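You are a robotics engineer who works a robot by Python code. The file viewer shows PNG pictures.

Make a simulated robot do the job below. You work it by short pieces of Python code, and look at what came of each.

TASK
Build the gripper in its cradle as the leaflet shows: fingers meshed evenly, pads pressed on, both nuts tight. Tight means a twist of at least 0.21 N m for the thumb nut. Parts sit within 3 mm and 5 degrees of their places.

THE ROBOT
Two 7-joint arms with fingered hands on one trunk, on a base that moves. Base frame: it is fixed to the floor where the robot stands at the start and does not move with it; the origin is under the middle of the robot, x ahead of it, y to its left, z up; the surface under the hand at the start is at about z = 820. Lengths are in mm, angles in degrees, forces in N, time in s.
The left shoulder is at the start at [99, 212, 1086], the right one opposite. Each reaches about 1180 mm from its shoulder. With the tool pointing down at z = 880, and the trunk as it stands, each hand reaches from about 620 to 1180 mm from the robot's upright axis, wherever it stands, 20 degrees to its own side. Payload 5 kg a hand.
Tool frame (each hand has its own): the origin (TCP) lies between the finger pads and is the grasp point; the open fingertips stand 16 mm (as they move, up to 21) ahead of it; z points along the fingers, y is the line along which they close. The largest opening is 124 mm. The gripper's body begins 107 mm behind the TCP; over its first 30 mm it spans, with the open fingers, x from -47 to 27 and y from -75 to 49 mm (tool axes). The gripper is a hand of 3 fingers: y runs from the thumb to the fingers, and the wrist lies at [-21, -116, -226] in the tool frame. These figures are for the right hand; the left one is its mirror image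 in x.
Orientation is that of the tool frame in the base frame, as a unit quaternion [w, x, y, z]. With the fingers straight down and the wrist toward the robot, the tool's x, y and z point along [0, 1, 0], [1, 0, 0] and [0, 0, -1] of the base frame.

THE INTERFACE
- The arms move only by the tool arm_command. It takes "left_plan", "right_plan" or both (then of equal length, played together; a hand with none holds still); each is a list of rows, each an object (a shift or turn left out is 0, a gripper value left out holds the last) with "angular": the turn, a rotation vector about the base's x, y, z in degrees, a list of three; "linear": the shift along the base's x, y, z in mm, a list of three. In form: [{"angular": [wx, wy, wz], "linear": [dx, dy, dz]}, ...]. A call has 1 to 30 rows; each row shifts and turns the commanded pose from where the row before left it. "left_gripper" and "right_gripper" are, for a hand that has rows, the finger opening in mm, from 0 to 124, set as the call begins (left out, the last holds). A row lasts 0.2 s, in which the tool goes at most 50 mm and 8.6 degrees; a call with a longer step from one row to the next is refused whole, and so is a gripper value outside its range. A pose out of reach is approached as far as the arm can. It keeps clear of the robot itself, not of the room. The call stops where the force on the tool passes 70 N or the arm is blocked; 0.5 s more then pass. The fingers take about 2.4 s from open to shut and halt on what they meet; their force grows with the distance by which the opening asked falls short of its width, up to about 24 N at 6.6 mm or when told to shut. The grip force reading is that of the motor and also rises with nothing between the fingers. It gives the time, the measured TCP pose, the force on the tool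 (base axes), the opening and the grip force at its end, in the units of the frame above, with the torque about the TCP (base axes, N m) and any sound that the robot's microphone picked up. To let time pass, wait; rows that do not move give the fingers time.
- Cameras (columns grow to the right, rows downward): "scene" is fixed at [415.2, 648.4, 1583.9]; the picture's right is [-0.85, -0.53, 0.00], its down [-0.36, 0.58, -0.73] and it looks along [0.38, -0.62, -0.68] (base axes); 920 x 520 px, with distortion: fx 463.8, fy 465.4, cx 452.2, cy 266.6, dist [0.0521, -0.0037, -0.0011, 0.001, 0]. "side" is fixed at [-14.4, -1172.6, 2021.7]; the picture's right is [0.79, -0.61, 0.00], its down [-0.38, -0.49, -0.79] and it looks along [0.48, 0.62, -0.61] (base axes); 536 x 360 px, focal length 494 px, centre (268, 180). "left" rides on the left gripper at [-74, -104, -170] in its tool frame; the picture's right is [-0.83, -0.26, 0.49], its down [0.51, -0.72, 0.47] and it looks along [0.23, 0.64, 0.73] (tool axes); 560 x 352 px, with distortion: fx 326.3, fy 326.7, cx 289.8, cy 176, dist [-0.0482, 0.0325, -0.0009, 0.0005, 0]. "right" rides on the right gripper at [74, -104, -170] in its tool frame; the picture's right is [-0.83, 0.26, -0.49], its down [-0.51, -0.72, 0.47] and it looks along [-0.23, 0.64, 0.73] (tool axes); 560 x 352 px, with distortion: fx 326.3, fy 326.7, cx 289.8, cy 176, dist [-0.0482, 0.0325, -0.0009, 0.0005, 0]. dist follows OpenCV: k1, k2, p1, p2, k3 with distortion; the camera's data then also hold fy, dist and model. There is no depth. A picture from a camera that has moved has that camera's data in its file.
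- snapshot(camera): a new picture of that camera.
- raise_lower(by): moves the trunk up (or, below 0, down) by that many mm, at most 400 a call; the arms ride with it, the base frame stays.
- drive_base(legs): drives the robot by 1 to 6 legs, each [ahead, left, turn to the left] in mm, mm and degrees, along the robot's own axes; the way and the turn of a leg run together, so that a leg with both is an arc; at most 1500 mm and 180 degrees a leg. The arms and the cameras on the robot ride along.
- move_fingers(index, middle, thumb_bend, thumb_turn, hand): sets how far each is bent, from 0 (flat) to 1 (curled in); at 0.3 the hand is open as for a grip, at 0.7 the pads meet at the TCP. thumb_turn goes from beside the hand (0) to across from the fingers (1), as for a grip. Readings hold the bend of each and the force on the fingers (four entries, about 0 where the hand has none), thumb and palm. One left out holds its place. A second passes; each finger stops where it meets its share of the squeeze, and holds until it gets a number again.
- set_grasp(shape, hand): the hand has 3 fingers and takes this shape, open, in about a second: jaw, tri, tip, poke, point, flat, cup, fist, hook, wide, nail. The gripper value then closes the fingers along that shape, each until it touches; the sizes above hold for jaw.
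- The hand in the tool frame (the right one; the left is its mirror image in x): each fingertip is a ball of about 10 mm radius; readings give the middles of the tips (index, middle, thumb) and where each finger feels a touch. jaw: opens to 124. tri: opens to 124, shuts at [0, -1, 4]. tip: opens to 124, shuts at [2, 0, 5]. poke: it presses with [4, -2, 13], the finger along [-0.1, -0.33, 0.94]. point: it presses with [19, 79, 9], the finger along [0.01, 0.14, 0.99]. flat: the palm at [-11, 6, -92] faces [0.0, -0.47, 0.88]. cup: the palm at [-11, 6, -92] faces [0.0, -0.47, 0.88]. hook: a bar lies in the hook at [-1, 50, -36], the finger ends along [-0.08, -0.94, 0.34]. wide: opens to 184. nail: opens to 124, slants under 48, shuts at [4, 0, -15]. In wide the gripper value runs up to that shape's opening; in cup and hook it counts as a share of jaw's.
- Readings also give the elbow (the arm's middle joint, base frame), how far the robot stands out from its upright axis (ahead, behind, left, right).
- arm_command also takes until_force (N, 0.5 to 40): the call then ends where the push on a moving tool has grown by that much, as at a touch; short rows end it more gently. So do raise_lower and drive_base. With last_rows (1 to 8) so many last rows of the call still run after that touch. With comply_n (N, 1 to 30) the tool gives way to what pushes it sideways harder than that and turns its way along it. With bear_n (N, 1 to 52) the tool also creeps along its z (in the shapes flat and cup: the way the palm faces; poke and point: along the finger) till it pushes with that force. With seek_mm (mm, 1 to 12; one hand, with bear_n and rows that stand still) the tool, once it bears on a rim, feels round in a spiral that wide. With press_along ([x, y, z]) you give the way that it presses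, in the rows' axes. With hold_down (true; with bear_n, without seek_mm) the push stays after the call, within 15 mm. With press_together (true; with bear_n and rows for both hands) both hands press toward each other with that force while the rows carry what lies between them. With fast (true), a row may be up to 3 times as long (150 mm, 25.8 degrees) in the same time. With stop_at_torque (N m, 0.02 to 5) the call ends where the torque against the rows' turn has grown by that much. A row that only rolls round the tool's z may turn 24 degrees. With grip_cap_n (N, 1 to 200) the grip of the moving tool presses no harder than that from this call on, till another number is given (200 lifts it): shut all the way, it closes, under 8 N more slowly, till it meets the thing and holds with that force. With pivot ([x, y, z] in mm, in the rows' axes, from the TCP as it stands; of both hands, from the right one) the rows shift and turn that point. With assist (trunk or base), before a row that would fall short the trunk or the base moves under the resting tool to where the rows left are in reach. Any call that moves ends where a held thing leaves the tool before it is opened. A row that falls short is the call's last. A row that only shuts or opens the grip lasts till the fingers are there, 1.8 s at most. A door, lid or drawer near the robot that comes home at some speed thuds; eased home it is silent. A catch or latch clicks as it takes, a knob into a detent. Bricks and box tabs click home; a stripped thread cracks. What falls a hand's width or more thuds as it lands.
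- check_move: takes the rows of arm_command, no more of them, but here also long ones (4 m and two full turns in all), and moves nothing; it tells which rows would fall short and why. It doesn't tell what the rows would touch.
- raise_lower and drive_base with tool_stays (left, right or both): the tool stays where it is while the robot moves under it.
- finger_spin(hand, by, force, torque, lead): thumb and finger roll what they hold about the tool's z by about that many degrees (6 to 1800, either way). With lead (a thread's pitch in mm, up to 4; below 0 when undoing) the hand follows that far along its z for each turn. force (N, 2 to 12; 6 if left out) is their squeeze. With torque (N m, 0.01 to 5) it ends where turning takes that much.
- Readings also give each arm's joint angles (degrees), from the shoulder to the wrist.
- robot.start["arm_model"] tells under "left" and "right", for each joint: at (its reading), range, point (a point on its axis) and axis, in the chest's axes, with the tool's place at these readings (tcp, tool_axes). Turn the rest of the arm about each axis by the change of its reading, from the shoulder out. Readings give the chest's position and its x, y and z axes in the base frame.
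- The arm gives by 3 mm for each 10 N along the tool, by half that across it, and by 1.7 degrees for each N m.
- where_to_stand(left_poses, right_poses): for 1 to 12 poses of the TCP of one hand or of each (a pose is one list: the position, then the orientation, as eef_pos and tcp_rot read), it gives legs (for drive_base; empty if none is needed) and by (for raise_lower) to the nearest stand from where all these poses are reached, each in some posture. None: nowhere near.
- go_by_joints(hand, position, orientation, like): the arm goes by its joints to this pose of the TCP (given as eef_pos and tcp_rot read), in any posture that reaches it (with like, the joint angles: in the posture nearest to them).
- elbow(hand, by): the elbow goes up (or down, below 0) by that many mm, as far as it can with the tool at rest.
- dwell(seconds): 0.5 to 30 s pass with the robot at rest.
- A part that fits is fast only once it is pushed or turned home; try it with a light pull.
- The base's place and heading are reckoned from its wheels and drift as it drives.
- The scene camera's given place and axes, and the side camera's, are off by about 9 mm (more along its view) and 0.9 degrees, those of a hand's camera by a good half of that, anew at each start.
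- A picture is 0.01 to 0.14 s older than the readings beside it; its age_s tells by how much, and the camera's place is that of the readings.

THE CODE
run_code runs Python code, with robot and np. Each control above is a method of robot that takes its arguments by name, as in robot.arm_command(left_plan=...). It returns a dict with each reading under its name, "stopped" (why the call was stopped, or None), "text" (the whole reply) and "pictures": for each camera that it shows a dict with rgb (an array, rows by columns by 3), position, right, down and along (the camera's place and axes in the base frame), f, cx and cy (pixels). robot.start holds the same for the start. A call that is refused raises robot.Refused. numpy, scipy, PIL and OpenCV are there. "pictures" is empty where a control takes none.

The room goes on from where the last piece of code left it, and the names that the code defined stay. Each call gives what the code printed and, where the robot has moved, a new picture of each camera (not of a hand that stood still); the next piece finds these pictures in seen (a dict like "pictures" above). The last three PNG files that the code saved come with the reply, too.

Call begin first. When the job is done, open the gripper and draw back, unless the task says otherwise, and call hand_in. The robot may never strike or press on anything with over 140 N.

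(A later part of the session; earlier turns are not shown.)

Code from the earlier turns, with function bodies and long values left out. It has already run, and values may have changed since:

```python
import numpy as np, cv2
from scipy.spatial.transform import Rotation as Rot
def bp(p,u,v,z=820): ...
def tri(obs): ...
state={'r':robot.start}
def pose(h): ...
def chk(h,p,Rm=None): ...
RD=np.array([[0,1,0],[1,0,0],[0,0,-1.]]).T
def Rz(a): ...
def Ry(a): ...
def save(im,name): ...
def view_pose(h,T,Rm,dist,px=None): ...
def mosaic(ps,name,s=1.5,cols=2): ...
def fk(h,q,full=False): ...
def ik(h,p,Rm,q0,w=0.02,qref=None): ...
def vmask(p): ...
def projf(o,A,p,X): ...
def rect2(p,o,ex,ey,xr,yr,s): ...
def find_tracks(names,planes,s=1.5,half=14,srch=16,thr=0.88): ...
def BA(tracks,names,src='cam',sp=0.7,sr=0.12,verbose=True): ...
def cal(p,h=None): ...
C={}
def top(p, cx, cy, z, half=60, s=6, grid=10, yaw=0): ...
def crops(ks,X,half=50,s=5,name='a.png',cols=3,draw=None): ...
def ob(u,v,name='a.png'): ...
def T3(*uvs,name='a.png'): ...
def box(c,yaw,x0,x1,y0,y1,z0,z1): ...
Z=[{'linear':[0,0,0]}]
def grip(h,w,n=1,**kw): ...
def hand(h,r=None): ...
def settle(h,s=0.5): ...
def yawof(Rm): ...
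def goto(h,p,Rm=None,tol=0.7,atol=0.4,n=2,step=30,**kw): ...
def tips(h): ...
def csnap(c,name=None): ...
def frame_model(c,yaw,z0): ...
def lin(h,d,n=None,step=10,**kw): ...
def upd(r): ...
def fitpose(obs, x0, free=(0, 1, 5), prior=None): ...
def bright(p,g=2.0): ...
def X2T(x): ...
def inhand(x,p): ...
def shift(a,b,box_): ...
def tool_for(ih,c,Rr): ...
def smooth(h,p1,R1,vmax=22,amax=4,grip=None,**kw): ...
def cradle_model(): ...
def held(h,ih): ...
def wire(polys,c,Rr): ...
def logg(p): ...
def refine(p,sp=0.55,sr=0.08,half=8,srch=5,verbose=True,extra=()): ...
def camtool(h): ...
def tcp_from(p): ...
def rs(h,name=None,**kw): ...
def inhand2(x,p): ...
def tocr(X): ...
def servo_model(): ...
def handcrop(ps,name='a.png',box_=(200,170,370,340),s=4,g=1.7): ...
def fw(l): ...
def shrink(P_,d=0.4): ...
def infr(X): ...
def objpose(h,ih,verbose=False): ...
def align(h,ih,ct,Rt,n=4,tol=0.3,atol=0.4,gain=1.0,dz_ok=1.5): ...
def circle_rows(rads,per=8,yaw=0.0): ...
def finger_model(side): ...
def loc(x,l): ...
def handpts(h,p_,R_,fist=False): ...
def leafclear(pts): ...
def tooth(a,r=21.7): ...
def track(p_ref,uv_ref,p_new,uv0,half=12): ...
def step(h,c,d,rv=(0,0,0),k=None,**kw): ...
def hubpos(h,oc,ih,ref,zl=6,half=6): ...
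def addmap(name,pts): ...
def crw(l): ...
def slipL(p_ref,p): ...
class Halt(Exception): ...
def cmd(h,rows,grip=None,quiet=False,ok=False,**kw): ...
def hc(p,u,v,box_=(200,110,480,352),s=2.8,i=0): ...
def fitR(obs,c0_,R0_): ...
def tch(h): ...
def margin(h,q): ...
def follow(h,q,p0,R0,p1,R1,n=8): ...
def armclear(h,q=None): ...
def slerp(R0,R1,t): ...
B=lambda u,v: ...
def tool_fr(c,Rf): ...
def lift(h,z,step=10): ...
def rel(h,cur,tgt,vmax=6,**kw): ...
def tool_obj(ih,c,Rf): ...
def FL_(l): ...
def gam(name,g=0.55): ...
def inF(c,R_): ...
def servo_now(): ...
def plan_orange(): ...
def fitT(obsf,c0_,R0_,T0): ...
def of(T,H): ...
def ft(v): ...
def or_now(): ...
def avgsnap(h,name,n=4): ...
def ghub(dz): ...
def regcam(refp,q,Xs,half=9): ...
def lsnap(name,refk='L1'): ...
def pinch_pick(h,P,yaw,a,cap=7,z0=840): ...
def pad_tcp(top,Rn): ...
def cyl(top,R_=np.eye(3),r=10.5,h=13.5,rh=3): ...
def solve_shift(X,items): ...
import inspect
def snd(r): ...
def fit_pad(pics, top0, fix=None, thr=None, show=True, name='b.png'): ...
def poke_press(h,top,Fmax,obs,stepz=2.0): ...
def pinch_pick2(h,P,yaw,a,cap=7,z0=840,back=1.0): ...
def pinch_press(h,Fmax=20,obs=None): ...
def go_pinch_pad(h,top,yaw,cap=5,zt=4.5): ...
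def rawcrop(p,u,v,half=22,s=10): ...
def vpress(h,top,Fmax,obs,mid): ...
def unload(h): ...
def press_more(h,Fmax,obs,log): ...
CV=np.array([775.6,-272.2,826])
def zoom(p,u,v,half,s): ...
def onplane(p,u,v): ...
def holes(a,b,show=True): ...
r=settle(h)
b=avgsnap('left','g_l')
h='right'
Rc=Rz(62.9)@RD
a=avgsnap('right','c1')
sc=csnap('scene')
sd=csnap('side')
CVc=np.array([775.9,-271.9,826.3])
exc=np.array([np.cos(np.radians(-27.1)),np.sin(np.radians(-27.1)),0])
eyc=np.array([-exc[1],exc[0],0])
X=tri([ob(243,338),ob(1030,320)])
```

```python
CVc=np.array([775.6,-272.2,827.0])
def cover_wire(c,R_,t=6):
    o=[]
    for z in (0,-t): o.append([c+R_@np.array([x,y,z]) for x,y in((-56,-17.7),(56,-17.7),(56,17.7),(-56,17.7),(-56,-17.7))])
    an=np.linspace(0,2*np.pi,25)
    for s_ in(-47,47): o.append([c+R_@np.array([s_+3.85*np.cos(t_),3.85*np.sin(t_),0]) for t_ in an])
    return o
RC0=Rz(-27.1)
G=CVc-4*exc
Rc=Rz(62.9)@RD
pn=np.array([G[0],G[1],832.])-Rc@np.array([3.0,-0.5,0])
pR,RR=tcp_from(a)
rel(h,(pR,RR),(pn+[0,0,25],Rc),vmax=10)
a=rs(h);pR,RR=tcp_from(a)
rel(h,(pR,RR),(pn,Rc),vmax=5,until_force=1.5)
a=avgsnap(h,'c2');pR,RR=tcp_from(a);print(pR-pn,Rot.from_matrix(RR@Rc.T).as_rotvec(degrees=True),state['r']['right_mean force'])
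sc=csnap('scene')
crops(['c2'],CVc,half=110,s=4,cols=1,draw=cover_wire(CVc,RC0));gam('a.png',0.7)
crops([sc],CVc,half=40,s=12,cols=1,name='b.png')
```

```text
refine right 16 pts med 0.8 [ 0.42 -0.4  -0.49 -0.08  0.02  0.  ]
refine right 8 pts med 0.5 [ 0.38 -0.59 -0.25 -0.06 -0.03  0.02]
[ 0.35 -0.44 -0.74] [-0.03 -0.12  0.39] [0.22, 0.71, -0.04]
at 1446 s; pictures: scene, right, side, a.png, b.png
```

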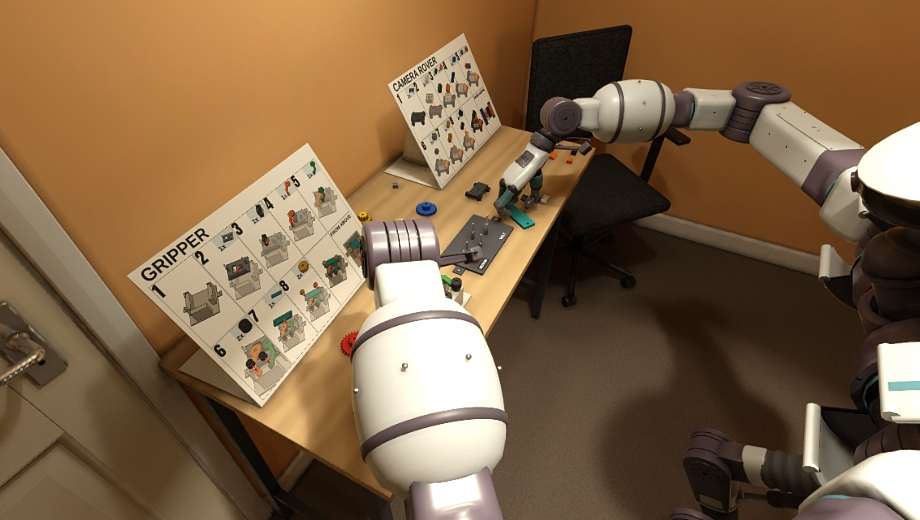

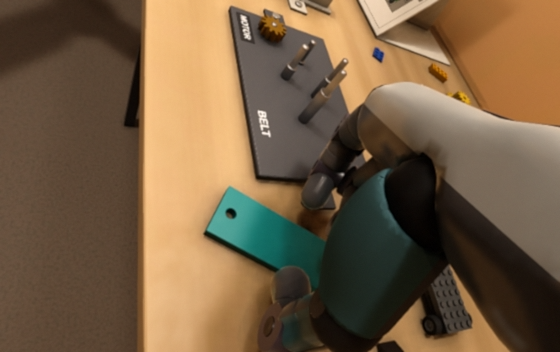

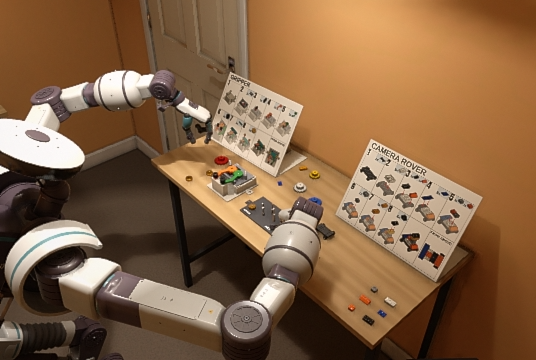

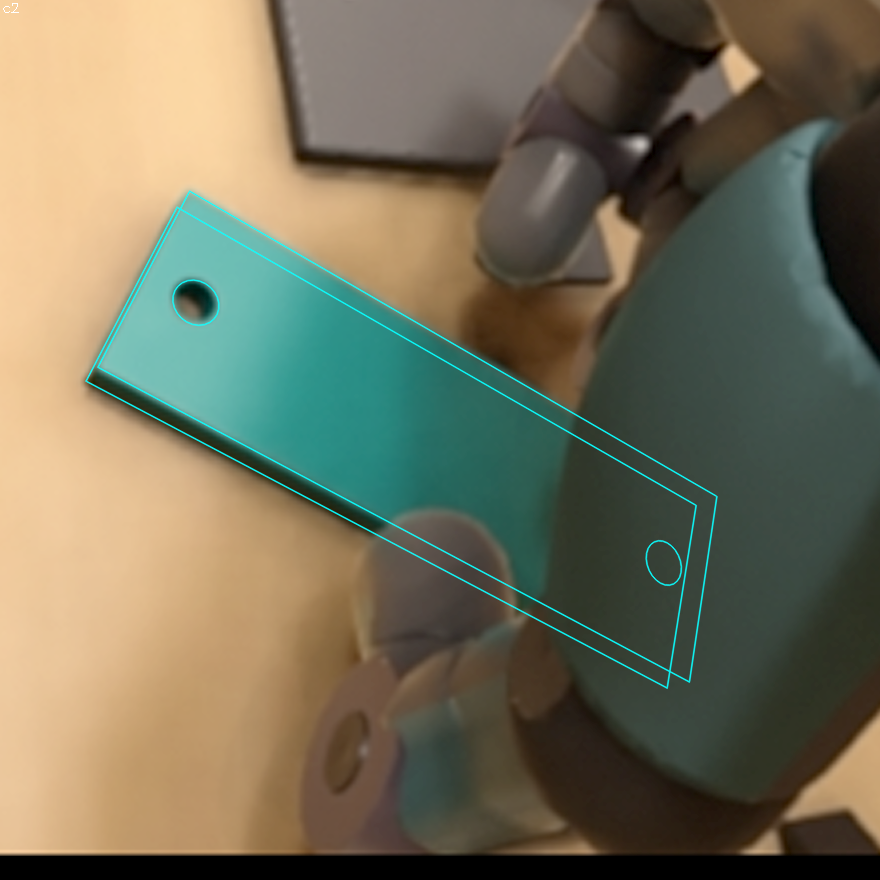

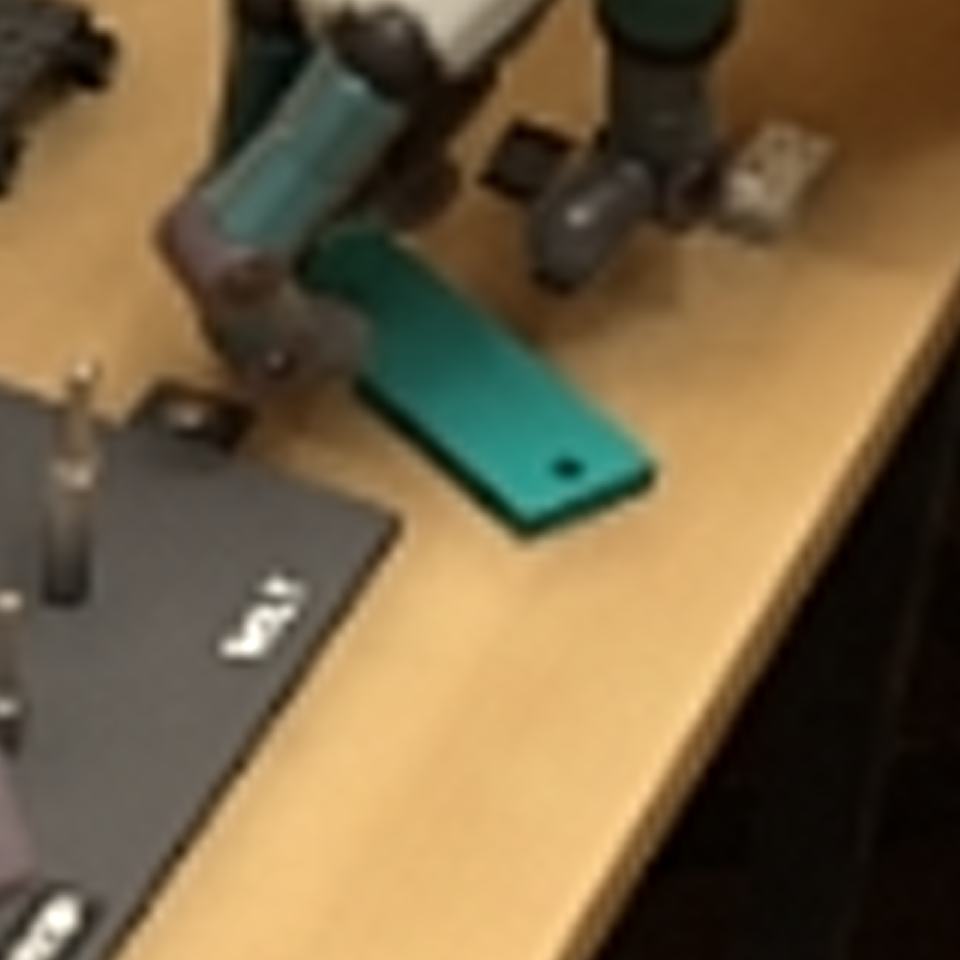

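```python
lin(h,[-0.3,0.4,-7],n=4,quiet=True,until_force=1.5);r=settle(h);print(pose(h)[0],r['right_mean force'])
for i in range(9):
    r=lin(h,[0,0,-1.3],n=1,quiet=True);r=settle(h);print(pose(h)[0],r[h+'_mean force'],r['right_finger forces'],tch(h))
    if r[h+'_mean force'][2]>1.5: break
a=avgsnap(h,'c3');pR,RR=tcp_from(a);print(pR)
sc=csnap('scene')
crops(['c3'],CVc,half=110,s=4,cols=1,draw=cover_wire(CVc,RC0));gam('a.png',0.7)
crops([sc],CVc,half=40,s=12,cols=1,name='b.png');gam('b.png',0.7)
```

```text
[ 775.4 -271.3  823.1] [-0.03, 0.05, 0.13]
[ 776.3 -270.4  823.7] [-0.08, -0.29, -0.16] [0.0, 0.0, 0.0, 0.1, 0.1, 0.0] None
[ 776.1 -270.7  821.4] [-0.07, -0.38, 0.06] [0.0, 0.0, 0.0, 0.1, 0.0, 0.1] None
[ 775.9 -271.4  820.5] [0.54, -0.22, 0.12] [0.1, 0.1, 0.0, 0.0, 0.1, 0.0] None
[ 775.4 -271.2  820. ] [-0.29, 0.14, 0.2] [0.0, 0.0, 0.1, 0.0, 0.0, 0.0] None
[ 775.1 -271.1  816.8] [-0.27, 0.29, -0.13] [0.0, 0.0, 0.0, 0.1, 0.0, 0.1] None
[ 775.4 -271.3  817.7] [0.31, 0.12, -0.04] [0.1, 0.1, 0.0, 0.0, 0.0, 0.0] None
[ 775.2 -270.9  815.9] [0.08, -0.21, 1.22] [2.3, 0.0, 0.0, 0.0, 0.1, 0.0] [[7.8, 28.3, -4.1], None, None]
[ 775.3 -270.8  815.7] [1.07, -0.37, 3.96] [3.6, 0.1, 0.0, 0.0, 0.0, 0.1] [[7.7, 27.9, -4.4], None, None]
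refine right 7 pts med 0.58 [ 0.16 -0.17  0.21 -0.01 -0.05  0.02]
[ 775.23 -270.69  815.11]
at 1456 s; pictures: scene, right, side, a.png, b.png
```

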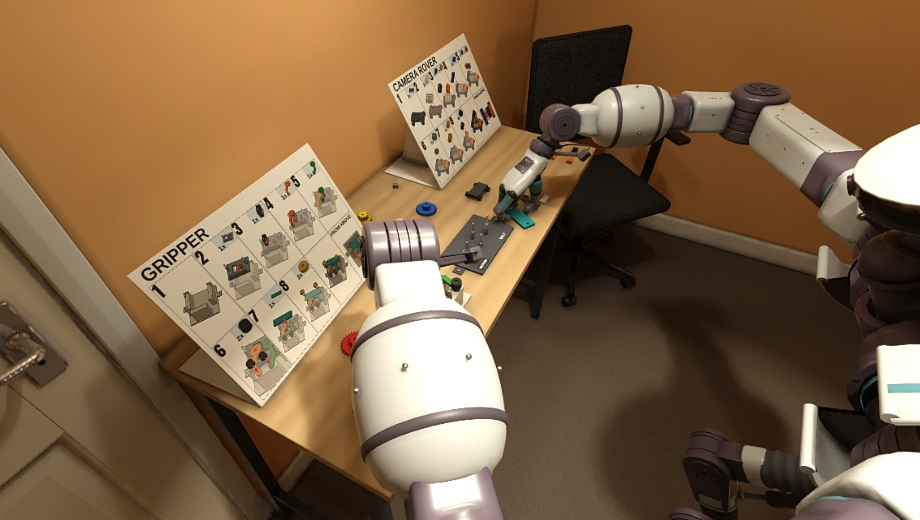

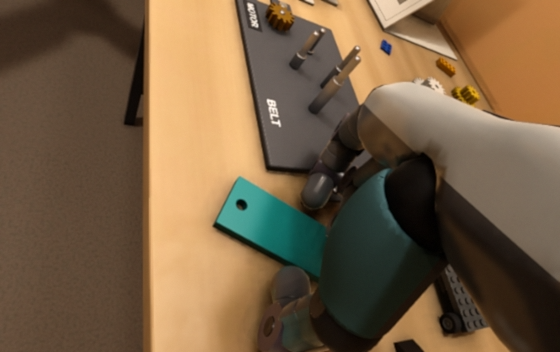

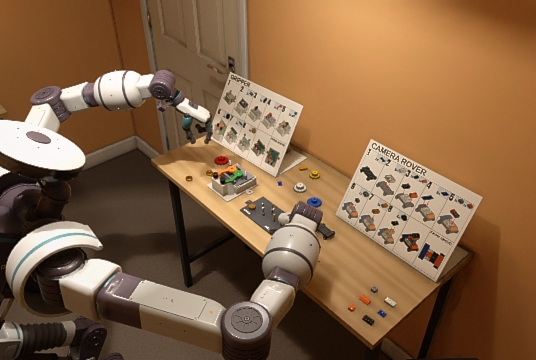

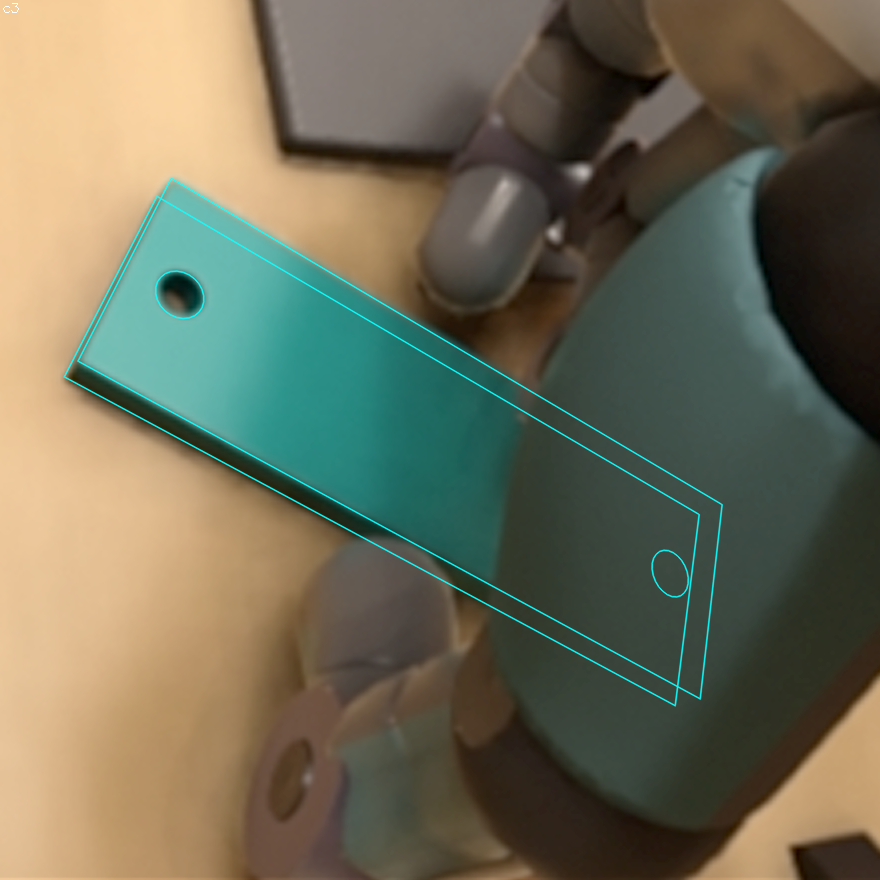

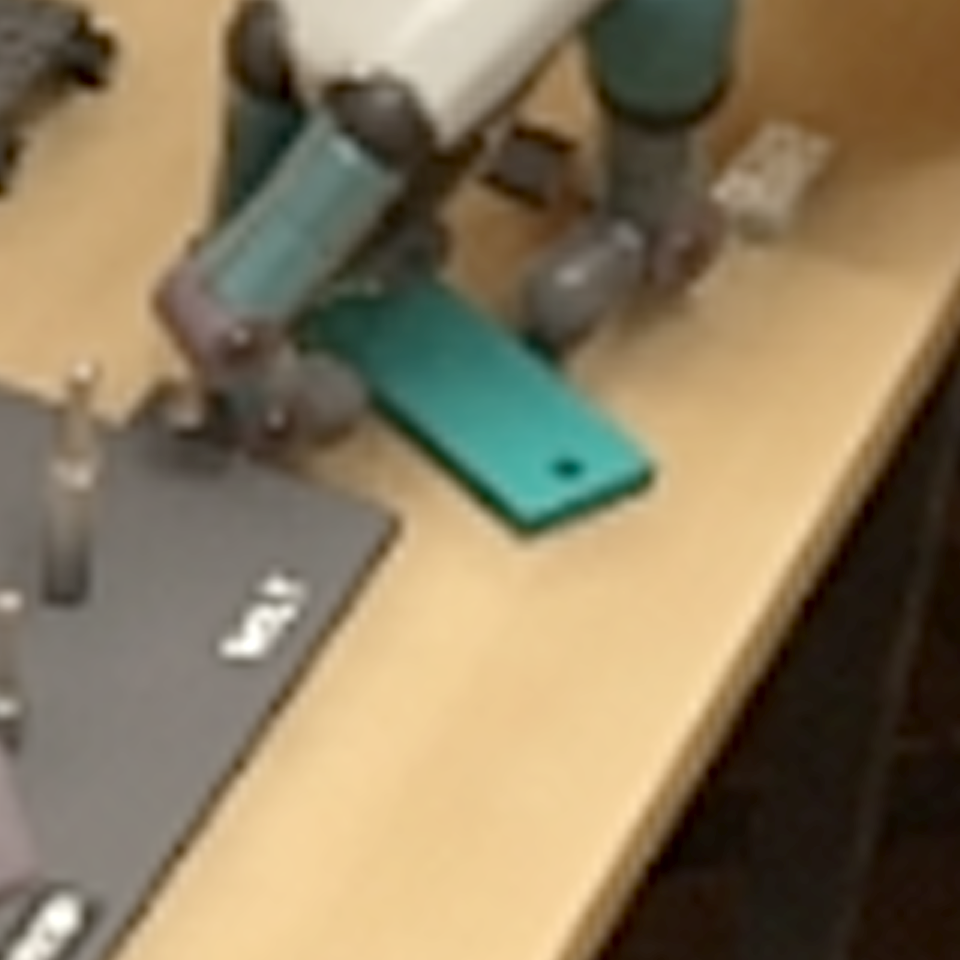

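```python
r=cmd(h,Z*6,grip=0,grip_cap_n=5,bear_n=3,ok=True);hand(h)
r=settle(h,1.0);hand(h);print(r['right_mean force'],pose(h)[0])
a=avgsnap(h,'c4');pR,RR=tcp_from(a);print(pR)
sc=csnap('scene')
crops(['c4'],CVc,half=110,s=4,cols=1,draw=cover_wire(CVc,RC0));gam('a.png',0.7)
crops([sc],CVc,half=40,s=12,cols=1,name='b.png');gam('b.png',0.7)
```

```text
t 1457.8 stop None pos [ 775.2 -271.1  814.5] F [ 1.3 -0.8  1.5] T [-0.02, 0.01, 0.0] w 31.0 gf 4.7 
nail w 31.0 gf 4.7 tips [[3.9, 25.0, -14.2], [-12.3, -4.2, -67.3], [3.0, -26.1, -17.7]] ff [6.0, 0.0, 0.0, 0.1, 5.5, 0.1] bend [0.71, 0.99, 0.5, 1.0] {'right_touch': [[5.7, 18.3, -12.5], None, [2.2, -18.4, -12.1]]}
nail w 31.0 gf 4.8 tips [[3.9, 25.0, -14.2], [-12.3, -4.2, -67.3], [3.0, -26.1, -17.7]] ff [6.0, 0.1, 0.0, 0.1, 5.5, 0.0] bend [0.71, 0.99, 0.5, 1.0] {'right_touch': [[5.3, 18.5, -11.7], None, [1.4, -17.2, -12.2]]}
[0.41, -0.36, 2.62] [ 775.2 -271.2  814.5]
refine right 6 pts med 0.94 [ 0.19 -0.79 -0.39 -0.08 -0.01 -0.  ]
[ 774.19 -271.22  815.18]
at 1459 s; pictures: scene, right, side, a.png, b.png
```

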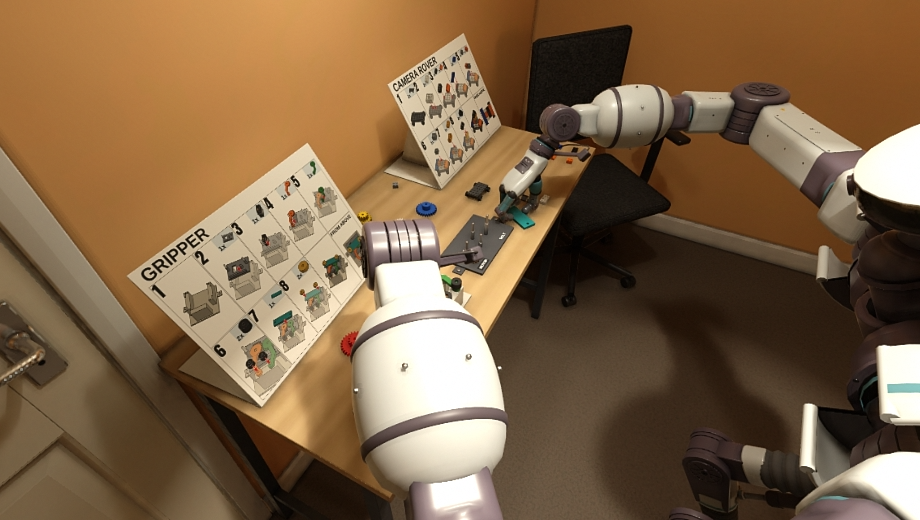

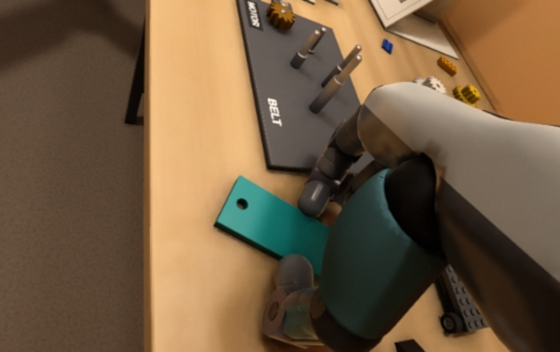

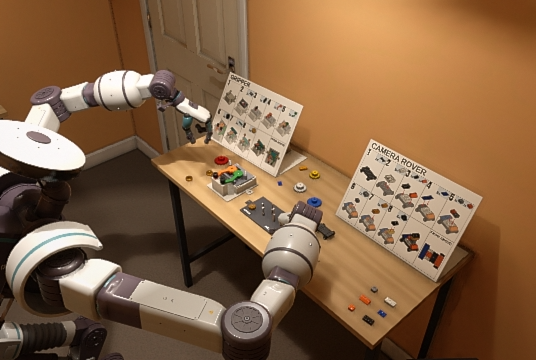

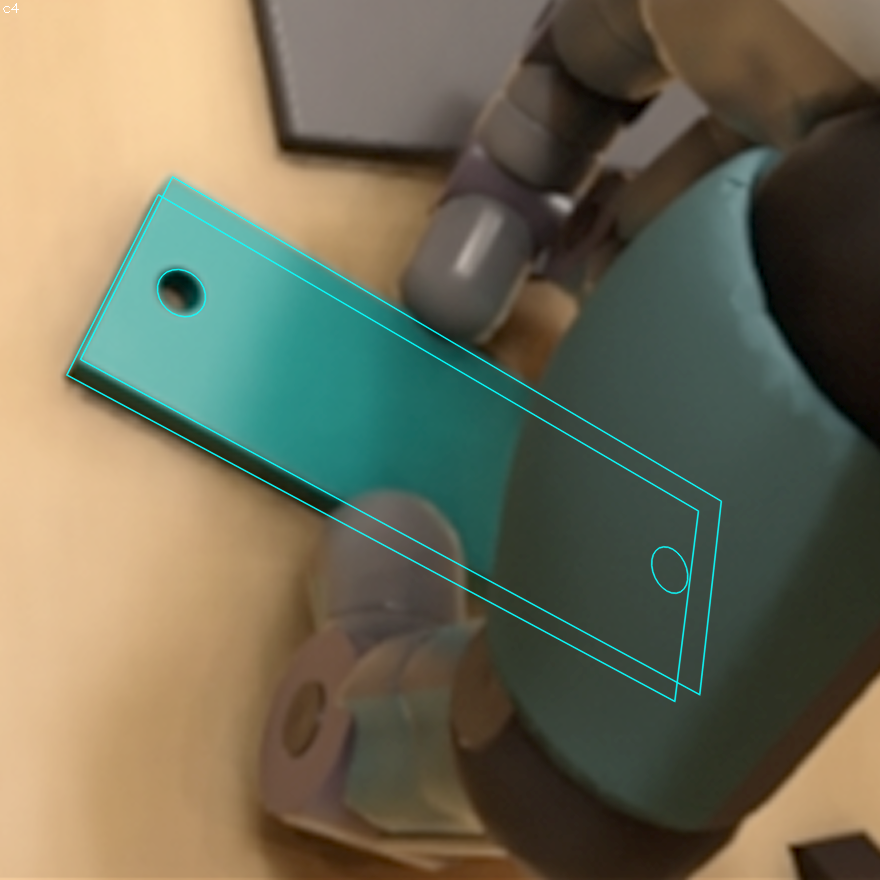

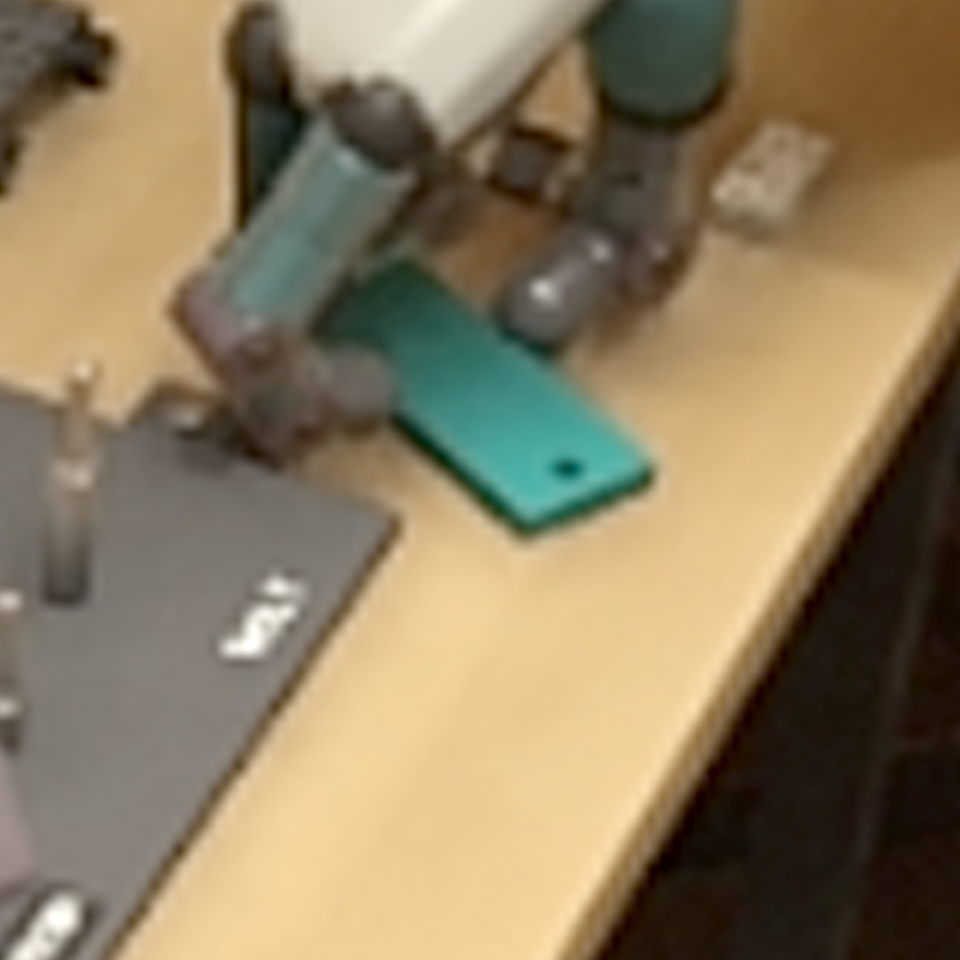

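```python
pR,RR=tcp_from(a)
CIN=(RR.T@(CVc-pR),RR.T@RC0);print(CIN[0])
lin(h,[0,0,6],n=3,quiet=True,ok=True);r=settle(h);hand(h);print(r['right_mean force'])
lin(h,[0,0,6],n=2,quiet=True,ok=True);r=settle(h,1.0);hand(h);print(r['right_mean force'])
a=avgsnap(h,'c5');pR,RR=tcp_from(a);print(pR)
sc=csnap('scene')
crops(['c5'],pR+RR@CIN[0],half=110,s=4,cols=1,draw=cover_wire(pR+RR@CIN[0],RR@CIN[1]));gam('a.png',0.7)
crops([sc],CVc,half=40,s=12,cols=1,name='b.png',draw=cover_wire(pR+RR@CIN[0],RR@CIN[1]));gam('b.png',0.7)
```

```text
[ -1.73  -0.23 -11.82]
nail w 30.4 gf 5.1 tips [[3.6, 23.7, -14.6], [-12.3, -4.2, -67.3], [2.3, -26.9, -15.2]] ff [4.0, 0.0, 0.0, 0.1, 4.3, 0.0] bend [0.71, 0.99, 0.5, 1.0] {'right_touch': [[1.6, 17.1, -10.1], None, [-1.6, -18.7, -6.8]]}
[0.19, 0.01, -0.6]
nail w 30.4 gf 4.7 tips [[3.6, 23.7, -14.6], [-12.3, -4.2, -67.3], [2.3, -26.9, -15.2]] ff [4.1, 0.0, 0.0, 0.1, 4.3, 0.0] bend [0.71, 0.99, 0.5, 1.0] {'right_touch': [[2.5, 17.1, -10.6], None, [-0.6, -18.7, -7.3]]}
[-0.02, 0.08, -0.17]
refine right 7 pts med 0.82 [-0.3  -0.23 -0.32 -0.03 -0.01  0.07]
[ 774.91 -270.45  824.99]
at 1462 s; pictures: scene, right, side, a.png, b.png
```

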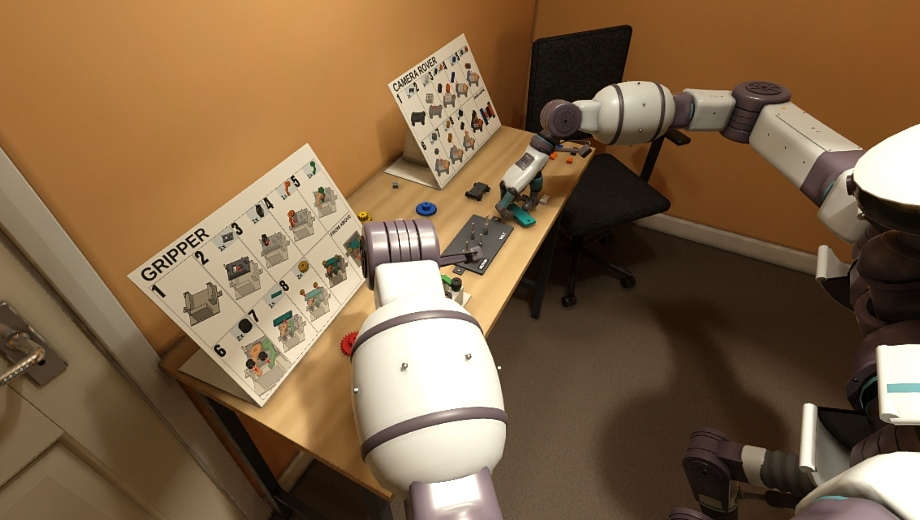

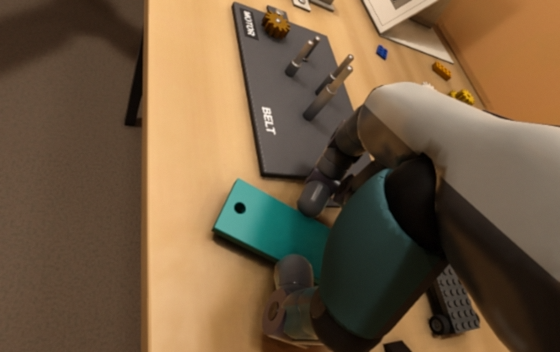

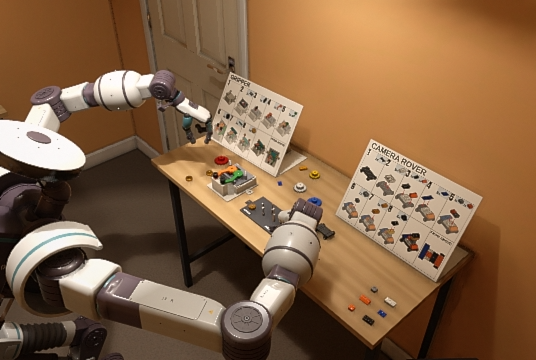

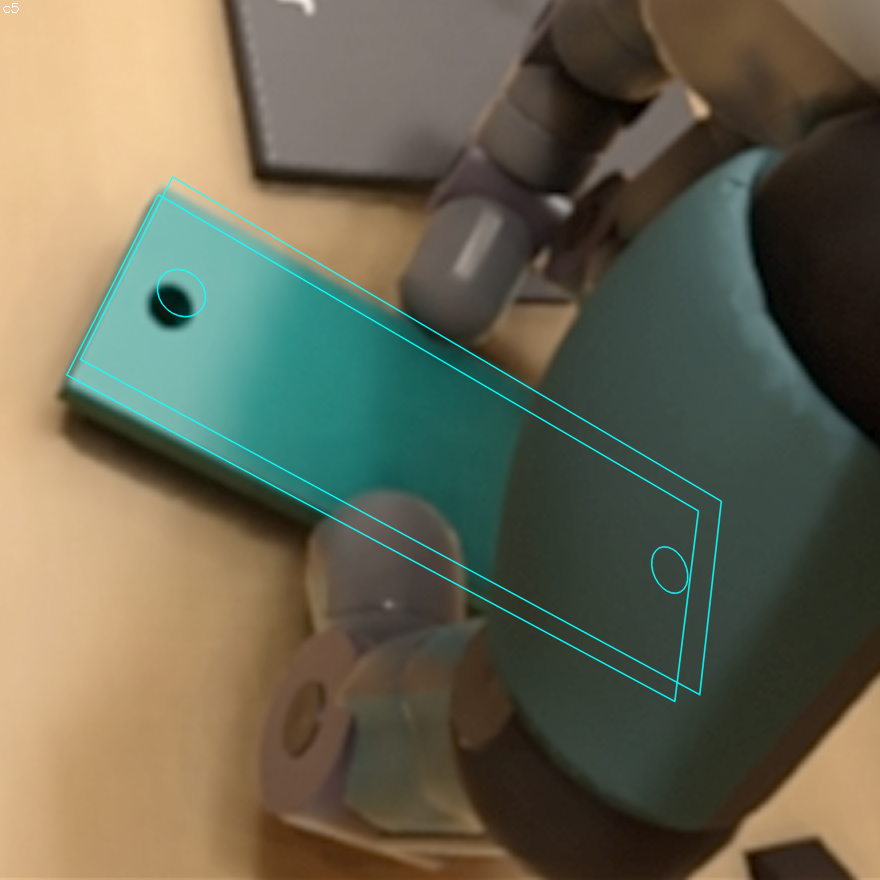

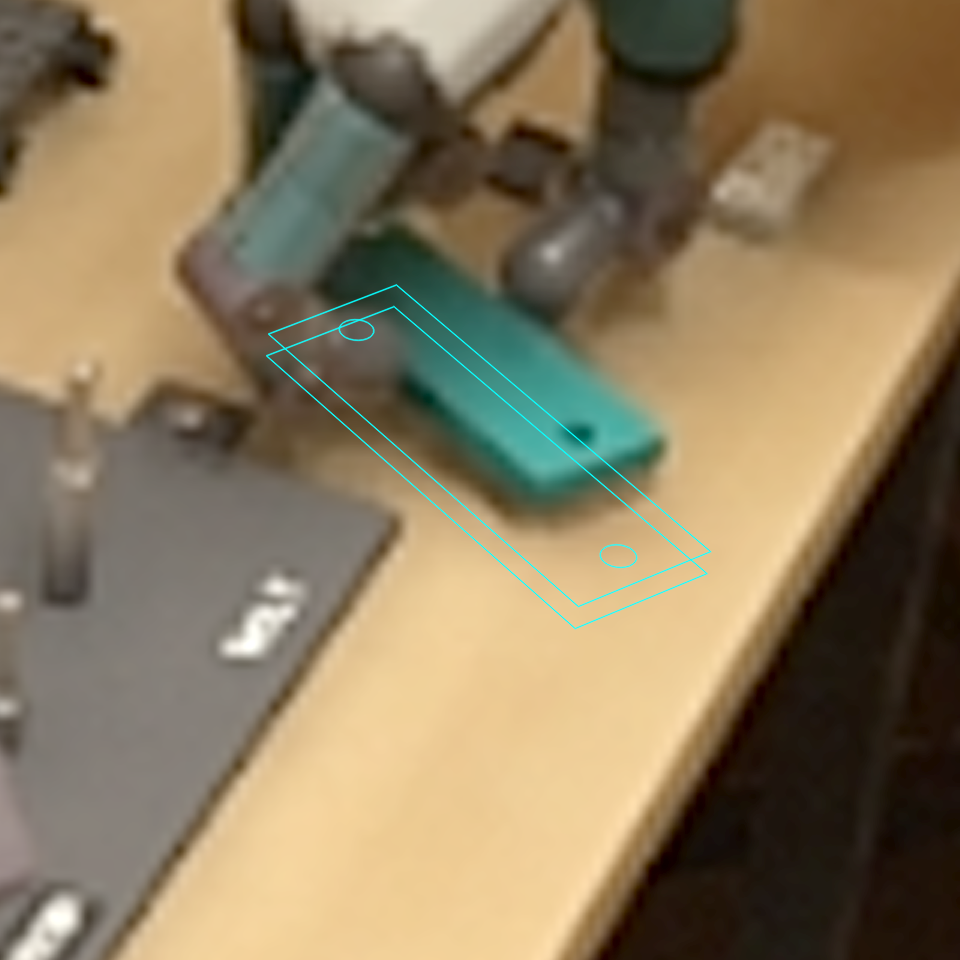

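```python
lin(h,[0,0,10],n=3,quiet=True,ok=True);r=settle(h,3.0);hand(h);print(r['right_mean force'])
a2=avgsnap(h,'c6')
for u in ((241,208),(213,233),(237,181)):
    print(track(C['c5'],np.array(u,float),a2,np.array(u,float),half=6))
pR,RR=tcp_from(a2)
crops(['c6'],pR+RR@CIN[0],half=110,s=4,cols=1,draw=cover_wire(pR+RR@CIN[0],RR@CIN[1]));gam('a.png',0.7)
```

```text
nail w 30.4 gf 4.8 tips [[3.6, 23.7, -14.6], [-12.3, -4.2, -67.3], [2.3, -26.9, -15.2]] ff [4.1, 0.1, 0.0, 0.1, 4.3, 0.0] bend [0.71, 0.99, 0.5, 1.0] {'right_touch': [[1.2, 17.1, -10.5], None, [-1.0, -19.1, -7.6]]}
[-0.08, 0.06, -0.24]
refine right 7 pts med 0.33 [-0.15 -0.56 -0.16 -0.06 -0.01  0.03]
(array([241.33, 207.84], dtype=float32), 0.970393814921336)
(array([213.39, 232.3 ], dtype=float32), 0.854355630046917)
(array([237.21, 181.02], dtype=float32), 0.9901963459783542)
at 1466 s; pictures: scene, right, side, a.png
```

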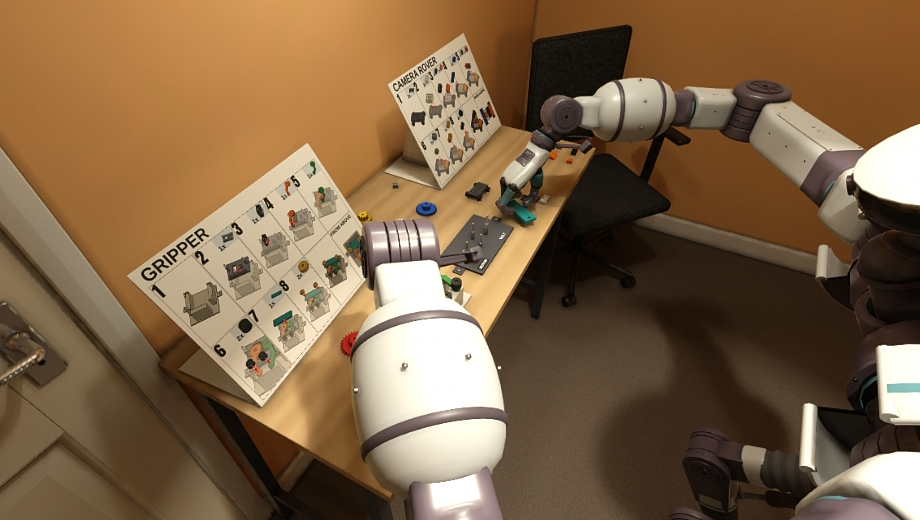

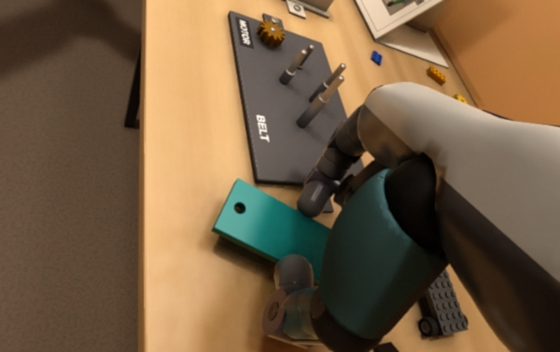

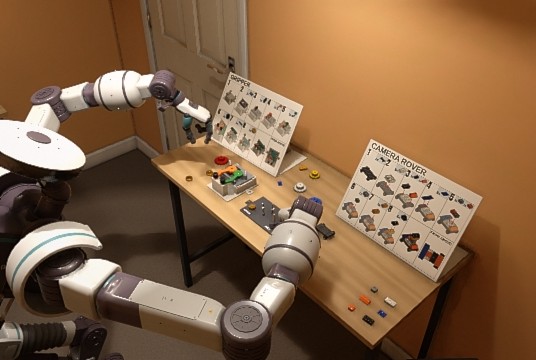

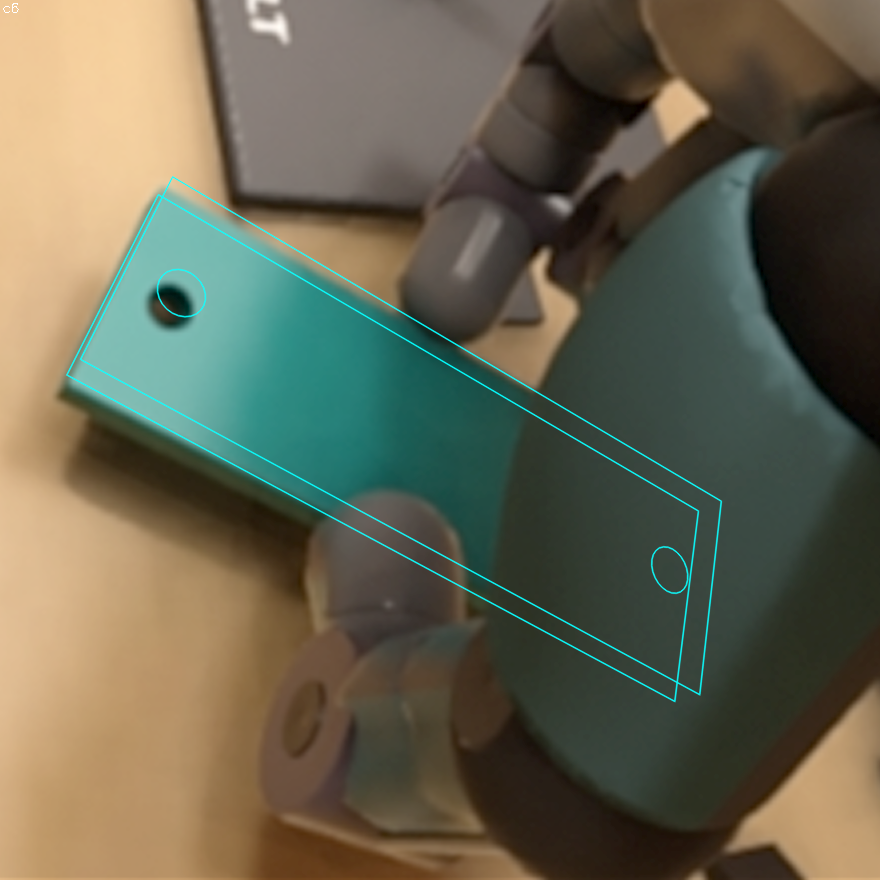

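```python
lift(h,930,step=9);settle(h);hand(h);assert pose(h)[0][2]>925
smooth(h,[800,-90,940],Rz(32)@RD,vmax=12,amax=2.5,quiet=True);settle(h);hand(h)
Rp=Rz(3.7)@RD
chk(h,[839,109,938],Rp)
smooth(h,[839,105,938],Rp,vmax=12,amax=2.5,quiet=True);settle(h);hand(h)
print(state['r']['right_joint angles'])
a=avgsnap(h,'d_r');b=avgsnap('left','d_l');pR,RR=tcp_from(a)
cc=pR+RR@CIN[0];RCc=RR@CIN[1]
crops(['d_r','d_l'],cc-[0,0,12],half=100,s=4,cols=2,draw=cover_wire(cc,RCc));gam('a.png',0.7)
```

```text
nail w 30.4 gf 4.9 tips [[3.6, 23.7, -14.6], [-12.3, -4.2, -67.3], [2.3, -26.9, -15.2]] ff [4.2, 0.0, 0.0, 0.1, 4.3, 0.0] bend [0.71, 0.99, 0.5, 1.0] {'right_touch': [[1.1, 17.2, -9.4], None, [-0.9, -18.4, -7.2]]}
nail w 30.4 gf 4.9 tips [[3.6, 23.7, -14.6], [-12.3, -4.2, -67.3], [2.3, -26.9, -15.2]] ff [4.2, 0.0, 0.0, 0.0, 4.3, 0.0] bend [0.71, 0.99, 0.5, 1.0] {'right_touch': [[1.7, 18.3, -9.8], None, [-1.3, -18.7, -7.7]]}
every row is in reach
right fingertips at the last pose, as now bent (base frame): [[863.0, 114.0, 954.0], [836.0, 96.0, 1007.0], [812.0, 110.0, 955.0]]
nail w 30.4 gf 4.7 tips [[3.6, 23.7, -14.6], [-12.3, -4.2, -67.3], [2.3, -26.9, -15.2]] ff [4.1, 0.0, 0.0, 0.1, 4.3, 0.0] bend [0.71, 0.99, 0.5, 1.0] {'right_touch': [[0.6, 16.7, -9.7], None, [-1.1, -19.2, -7.2]]}
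[138.0, 19.1, -95.6, 91.7, 65.8, -75.2, 73.6]
refine right 48 pts med 0.3 [ 0.11  0.1  -0.79  0.04  0.08  0.01]
refine left 46 pts med 0.21 [ 0.3  -0.63  0.7  -0.08 -0.05 -0.04]
at 1480 s; pictures: scene, right, side, a.png
```

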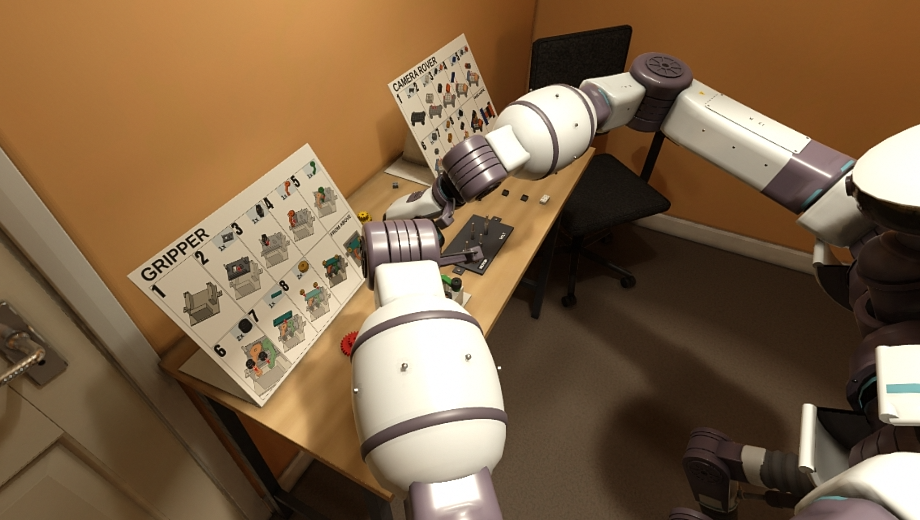

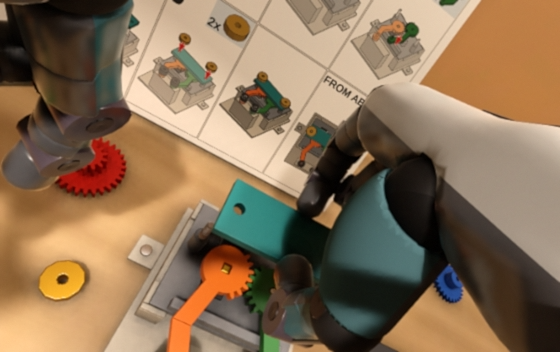

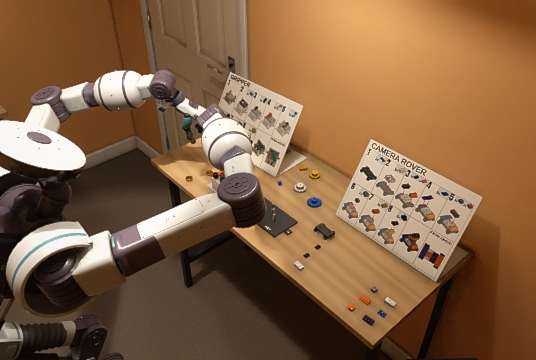

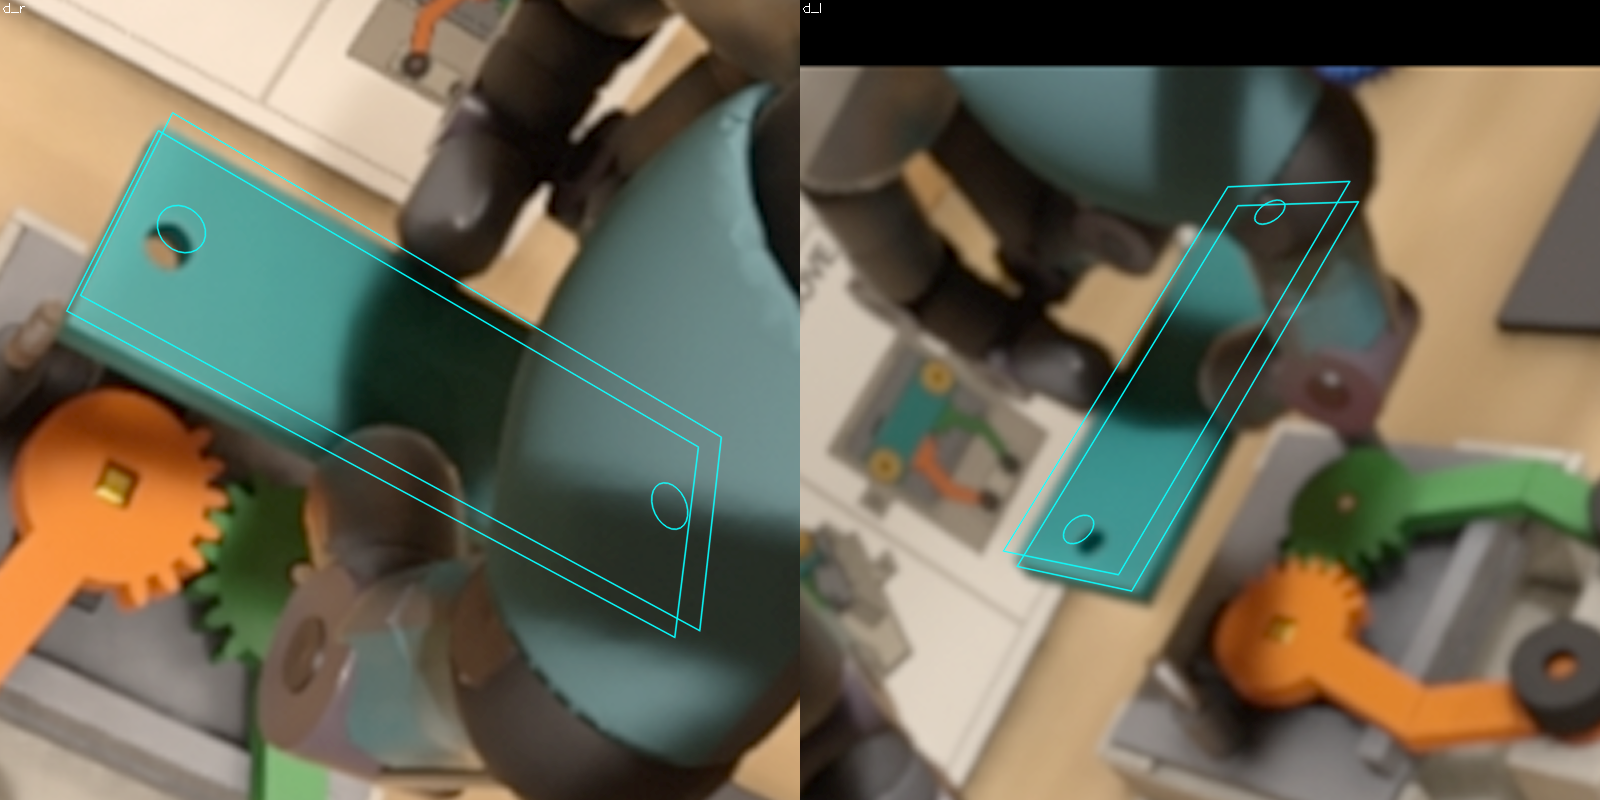

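```python
pl_=np.array([885,262,925.]);Rl_=Rz(-80)@Ry(-6)@RD
print(Rl_,leafclear(handpts('left',pl_,Rl_,True)))
q=np.array(state['r']['left_joint angles']);p0,R0=pose('left')
print(follow('left',q,p0,R0,pl_,Rl_))
upd(robot.set_grasp(shape='fist',hand='left'))
smooth('left',pl_+[-10,15,45],Rl_,vmax=14,quiet=True)
smooth('left',pl_,Rl_,vmax=10,quiet=True);settle('left');print(state['r']['left_joint angles']);hand('right')
a=avgsnap(h,'d_r');b=avgsnap('left','d_l');pR,RR=tcp_from(a)
cc=pR+RR@CIN[0];RCc=RR@CIN[1]
crops(['d_r','d_l'],cc-[0,0,12],half=100,s=4,cols=2,draw=cover_wire(cc,RCc));gam('a.png',0.7)
```

```text
[[ 0.98  0.17  0.02]
 [ 0.17 -0.98 -0.1 ]
 [ 0.    0.1  -0.99]] 73.79628221242164
(array([120.36,  44.59, -71.49,  67.02, 117.04, -78.63, -59.21]), np.float64(36.37068649341852), np.float64(0.002127584879743839))
[120.5, 44.8, -72.5, 67.1, 117.6, -77.9, -59.4]
nail w 30.4 gf 4.9 tips [[3.6, 23.7, -14.6], [-12.3, -4.2, -67.3], [2.3, -26.9, -15.2]] ff [4.1, 0.0, 0.1, 0.0, 4.3, 0.0] bend [0.71, 0.99, 0.5, 1.0] {'right_touch': [[0.7, 17.3, -9.7], None, [-1.6, -19.5, -7.4]]}
refine right 47 pts med 0.34 [ 0.14  0.07 -0.86  0.01  0.07  0.02]
refine left 13 pts med 1.0 [ 0.22 -0.93 -0.34  0.01  0.    0.07]
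at 1488 s; pictures: scene, left, side, a.png
```

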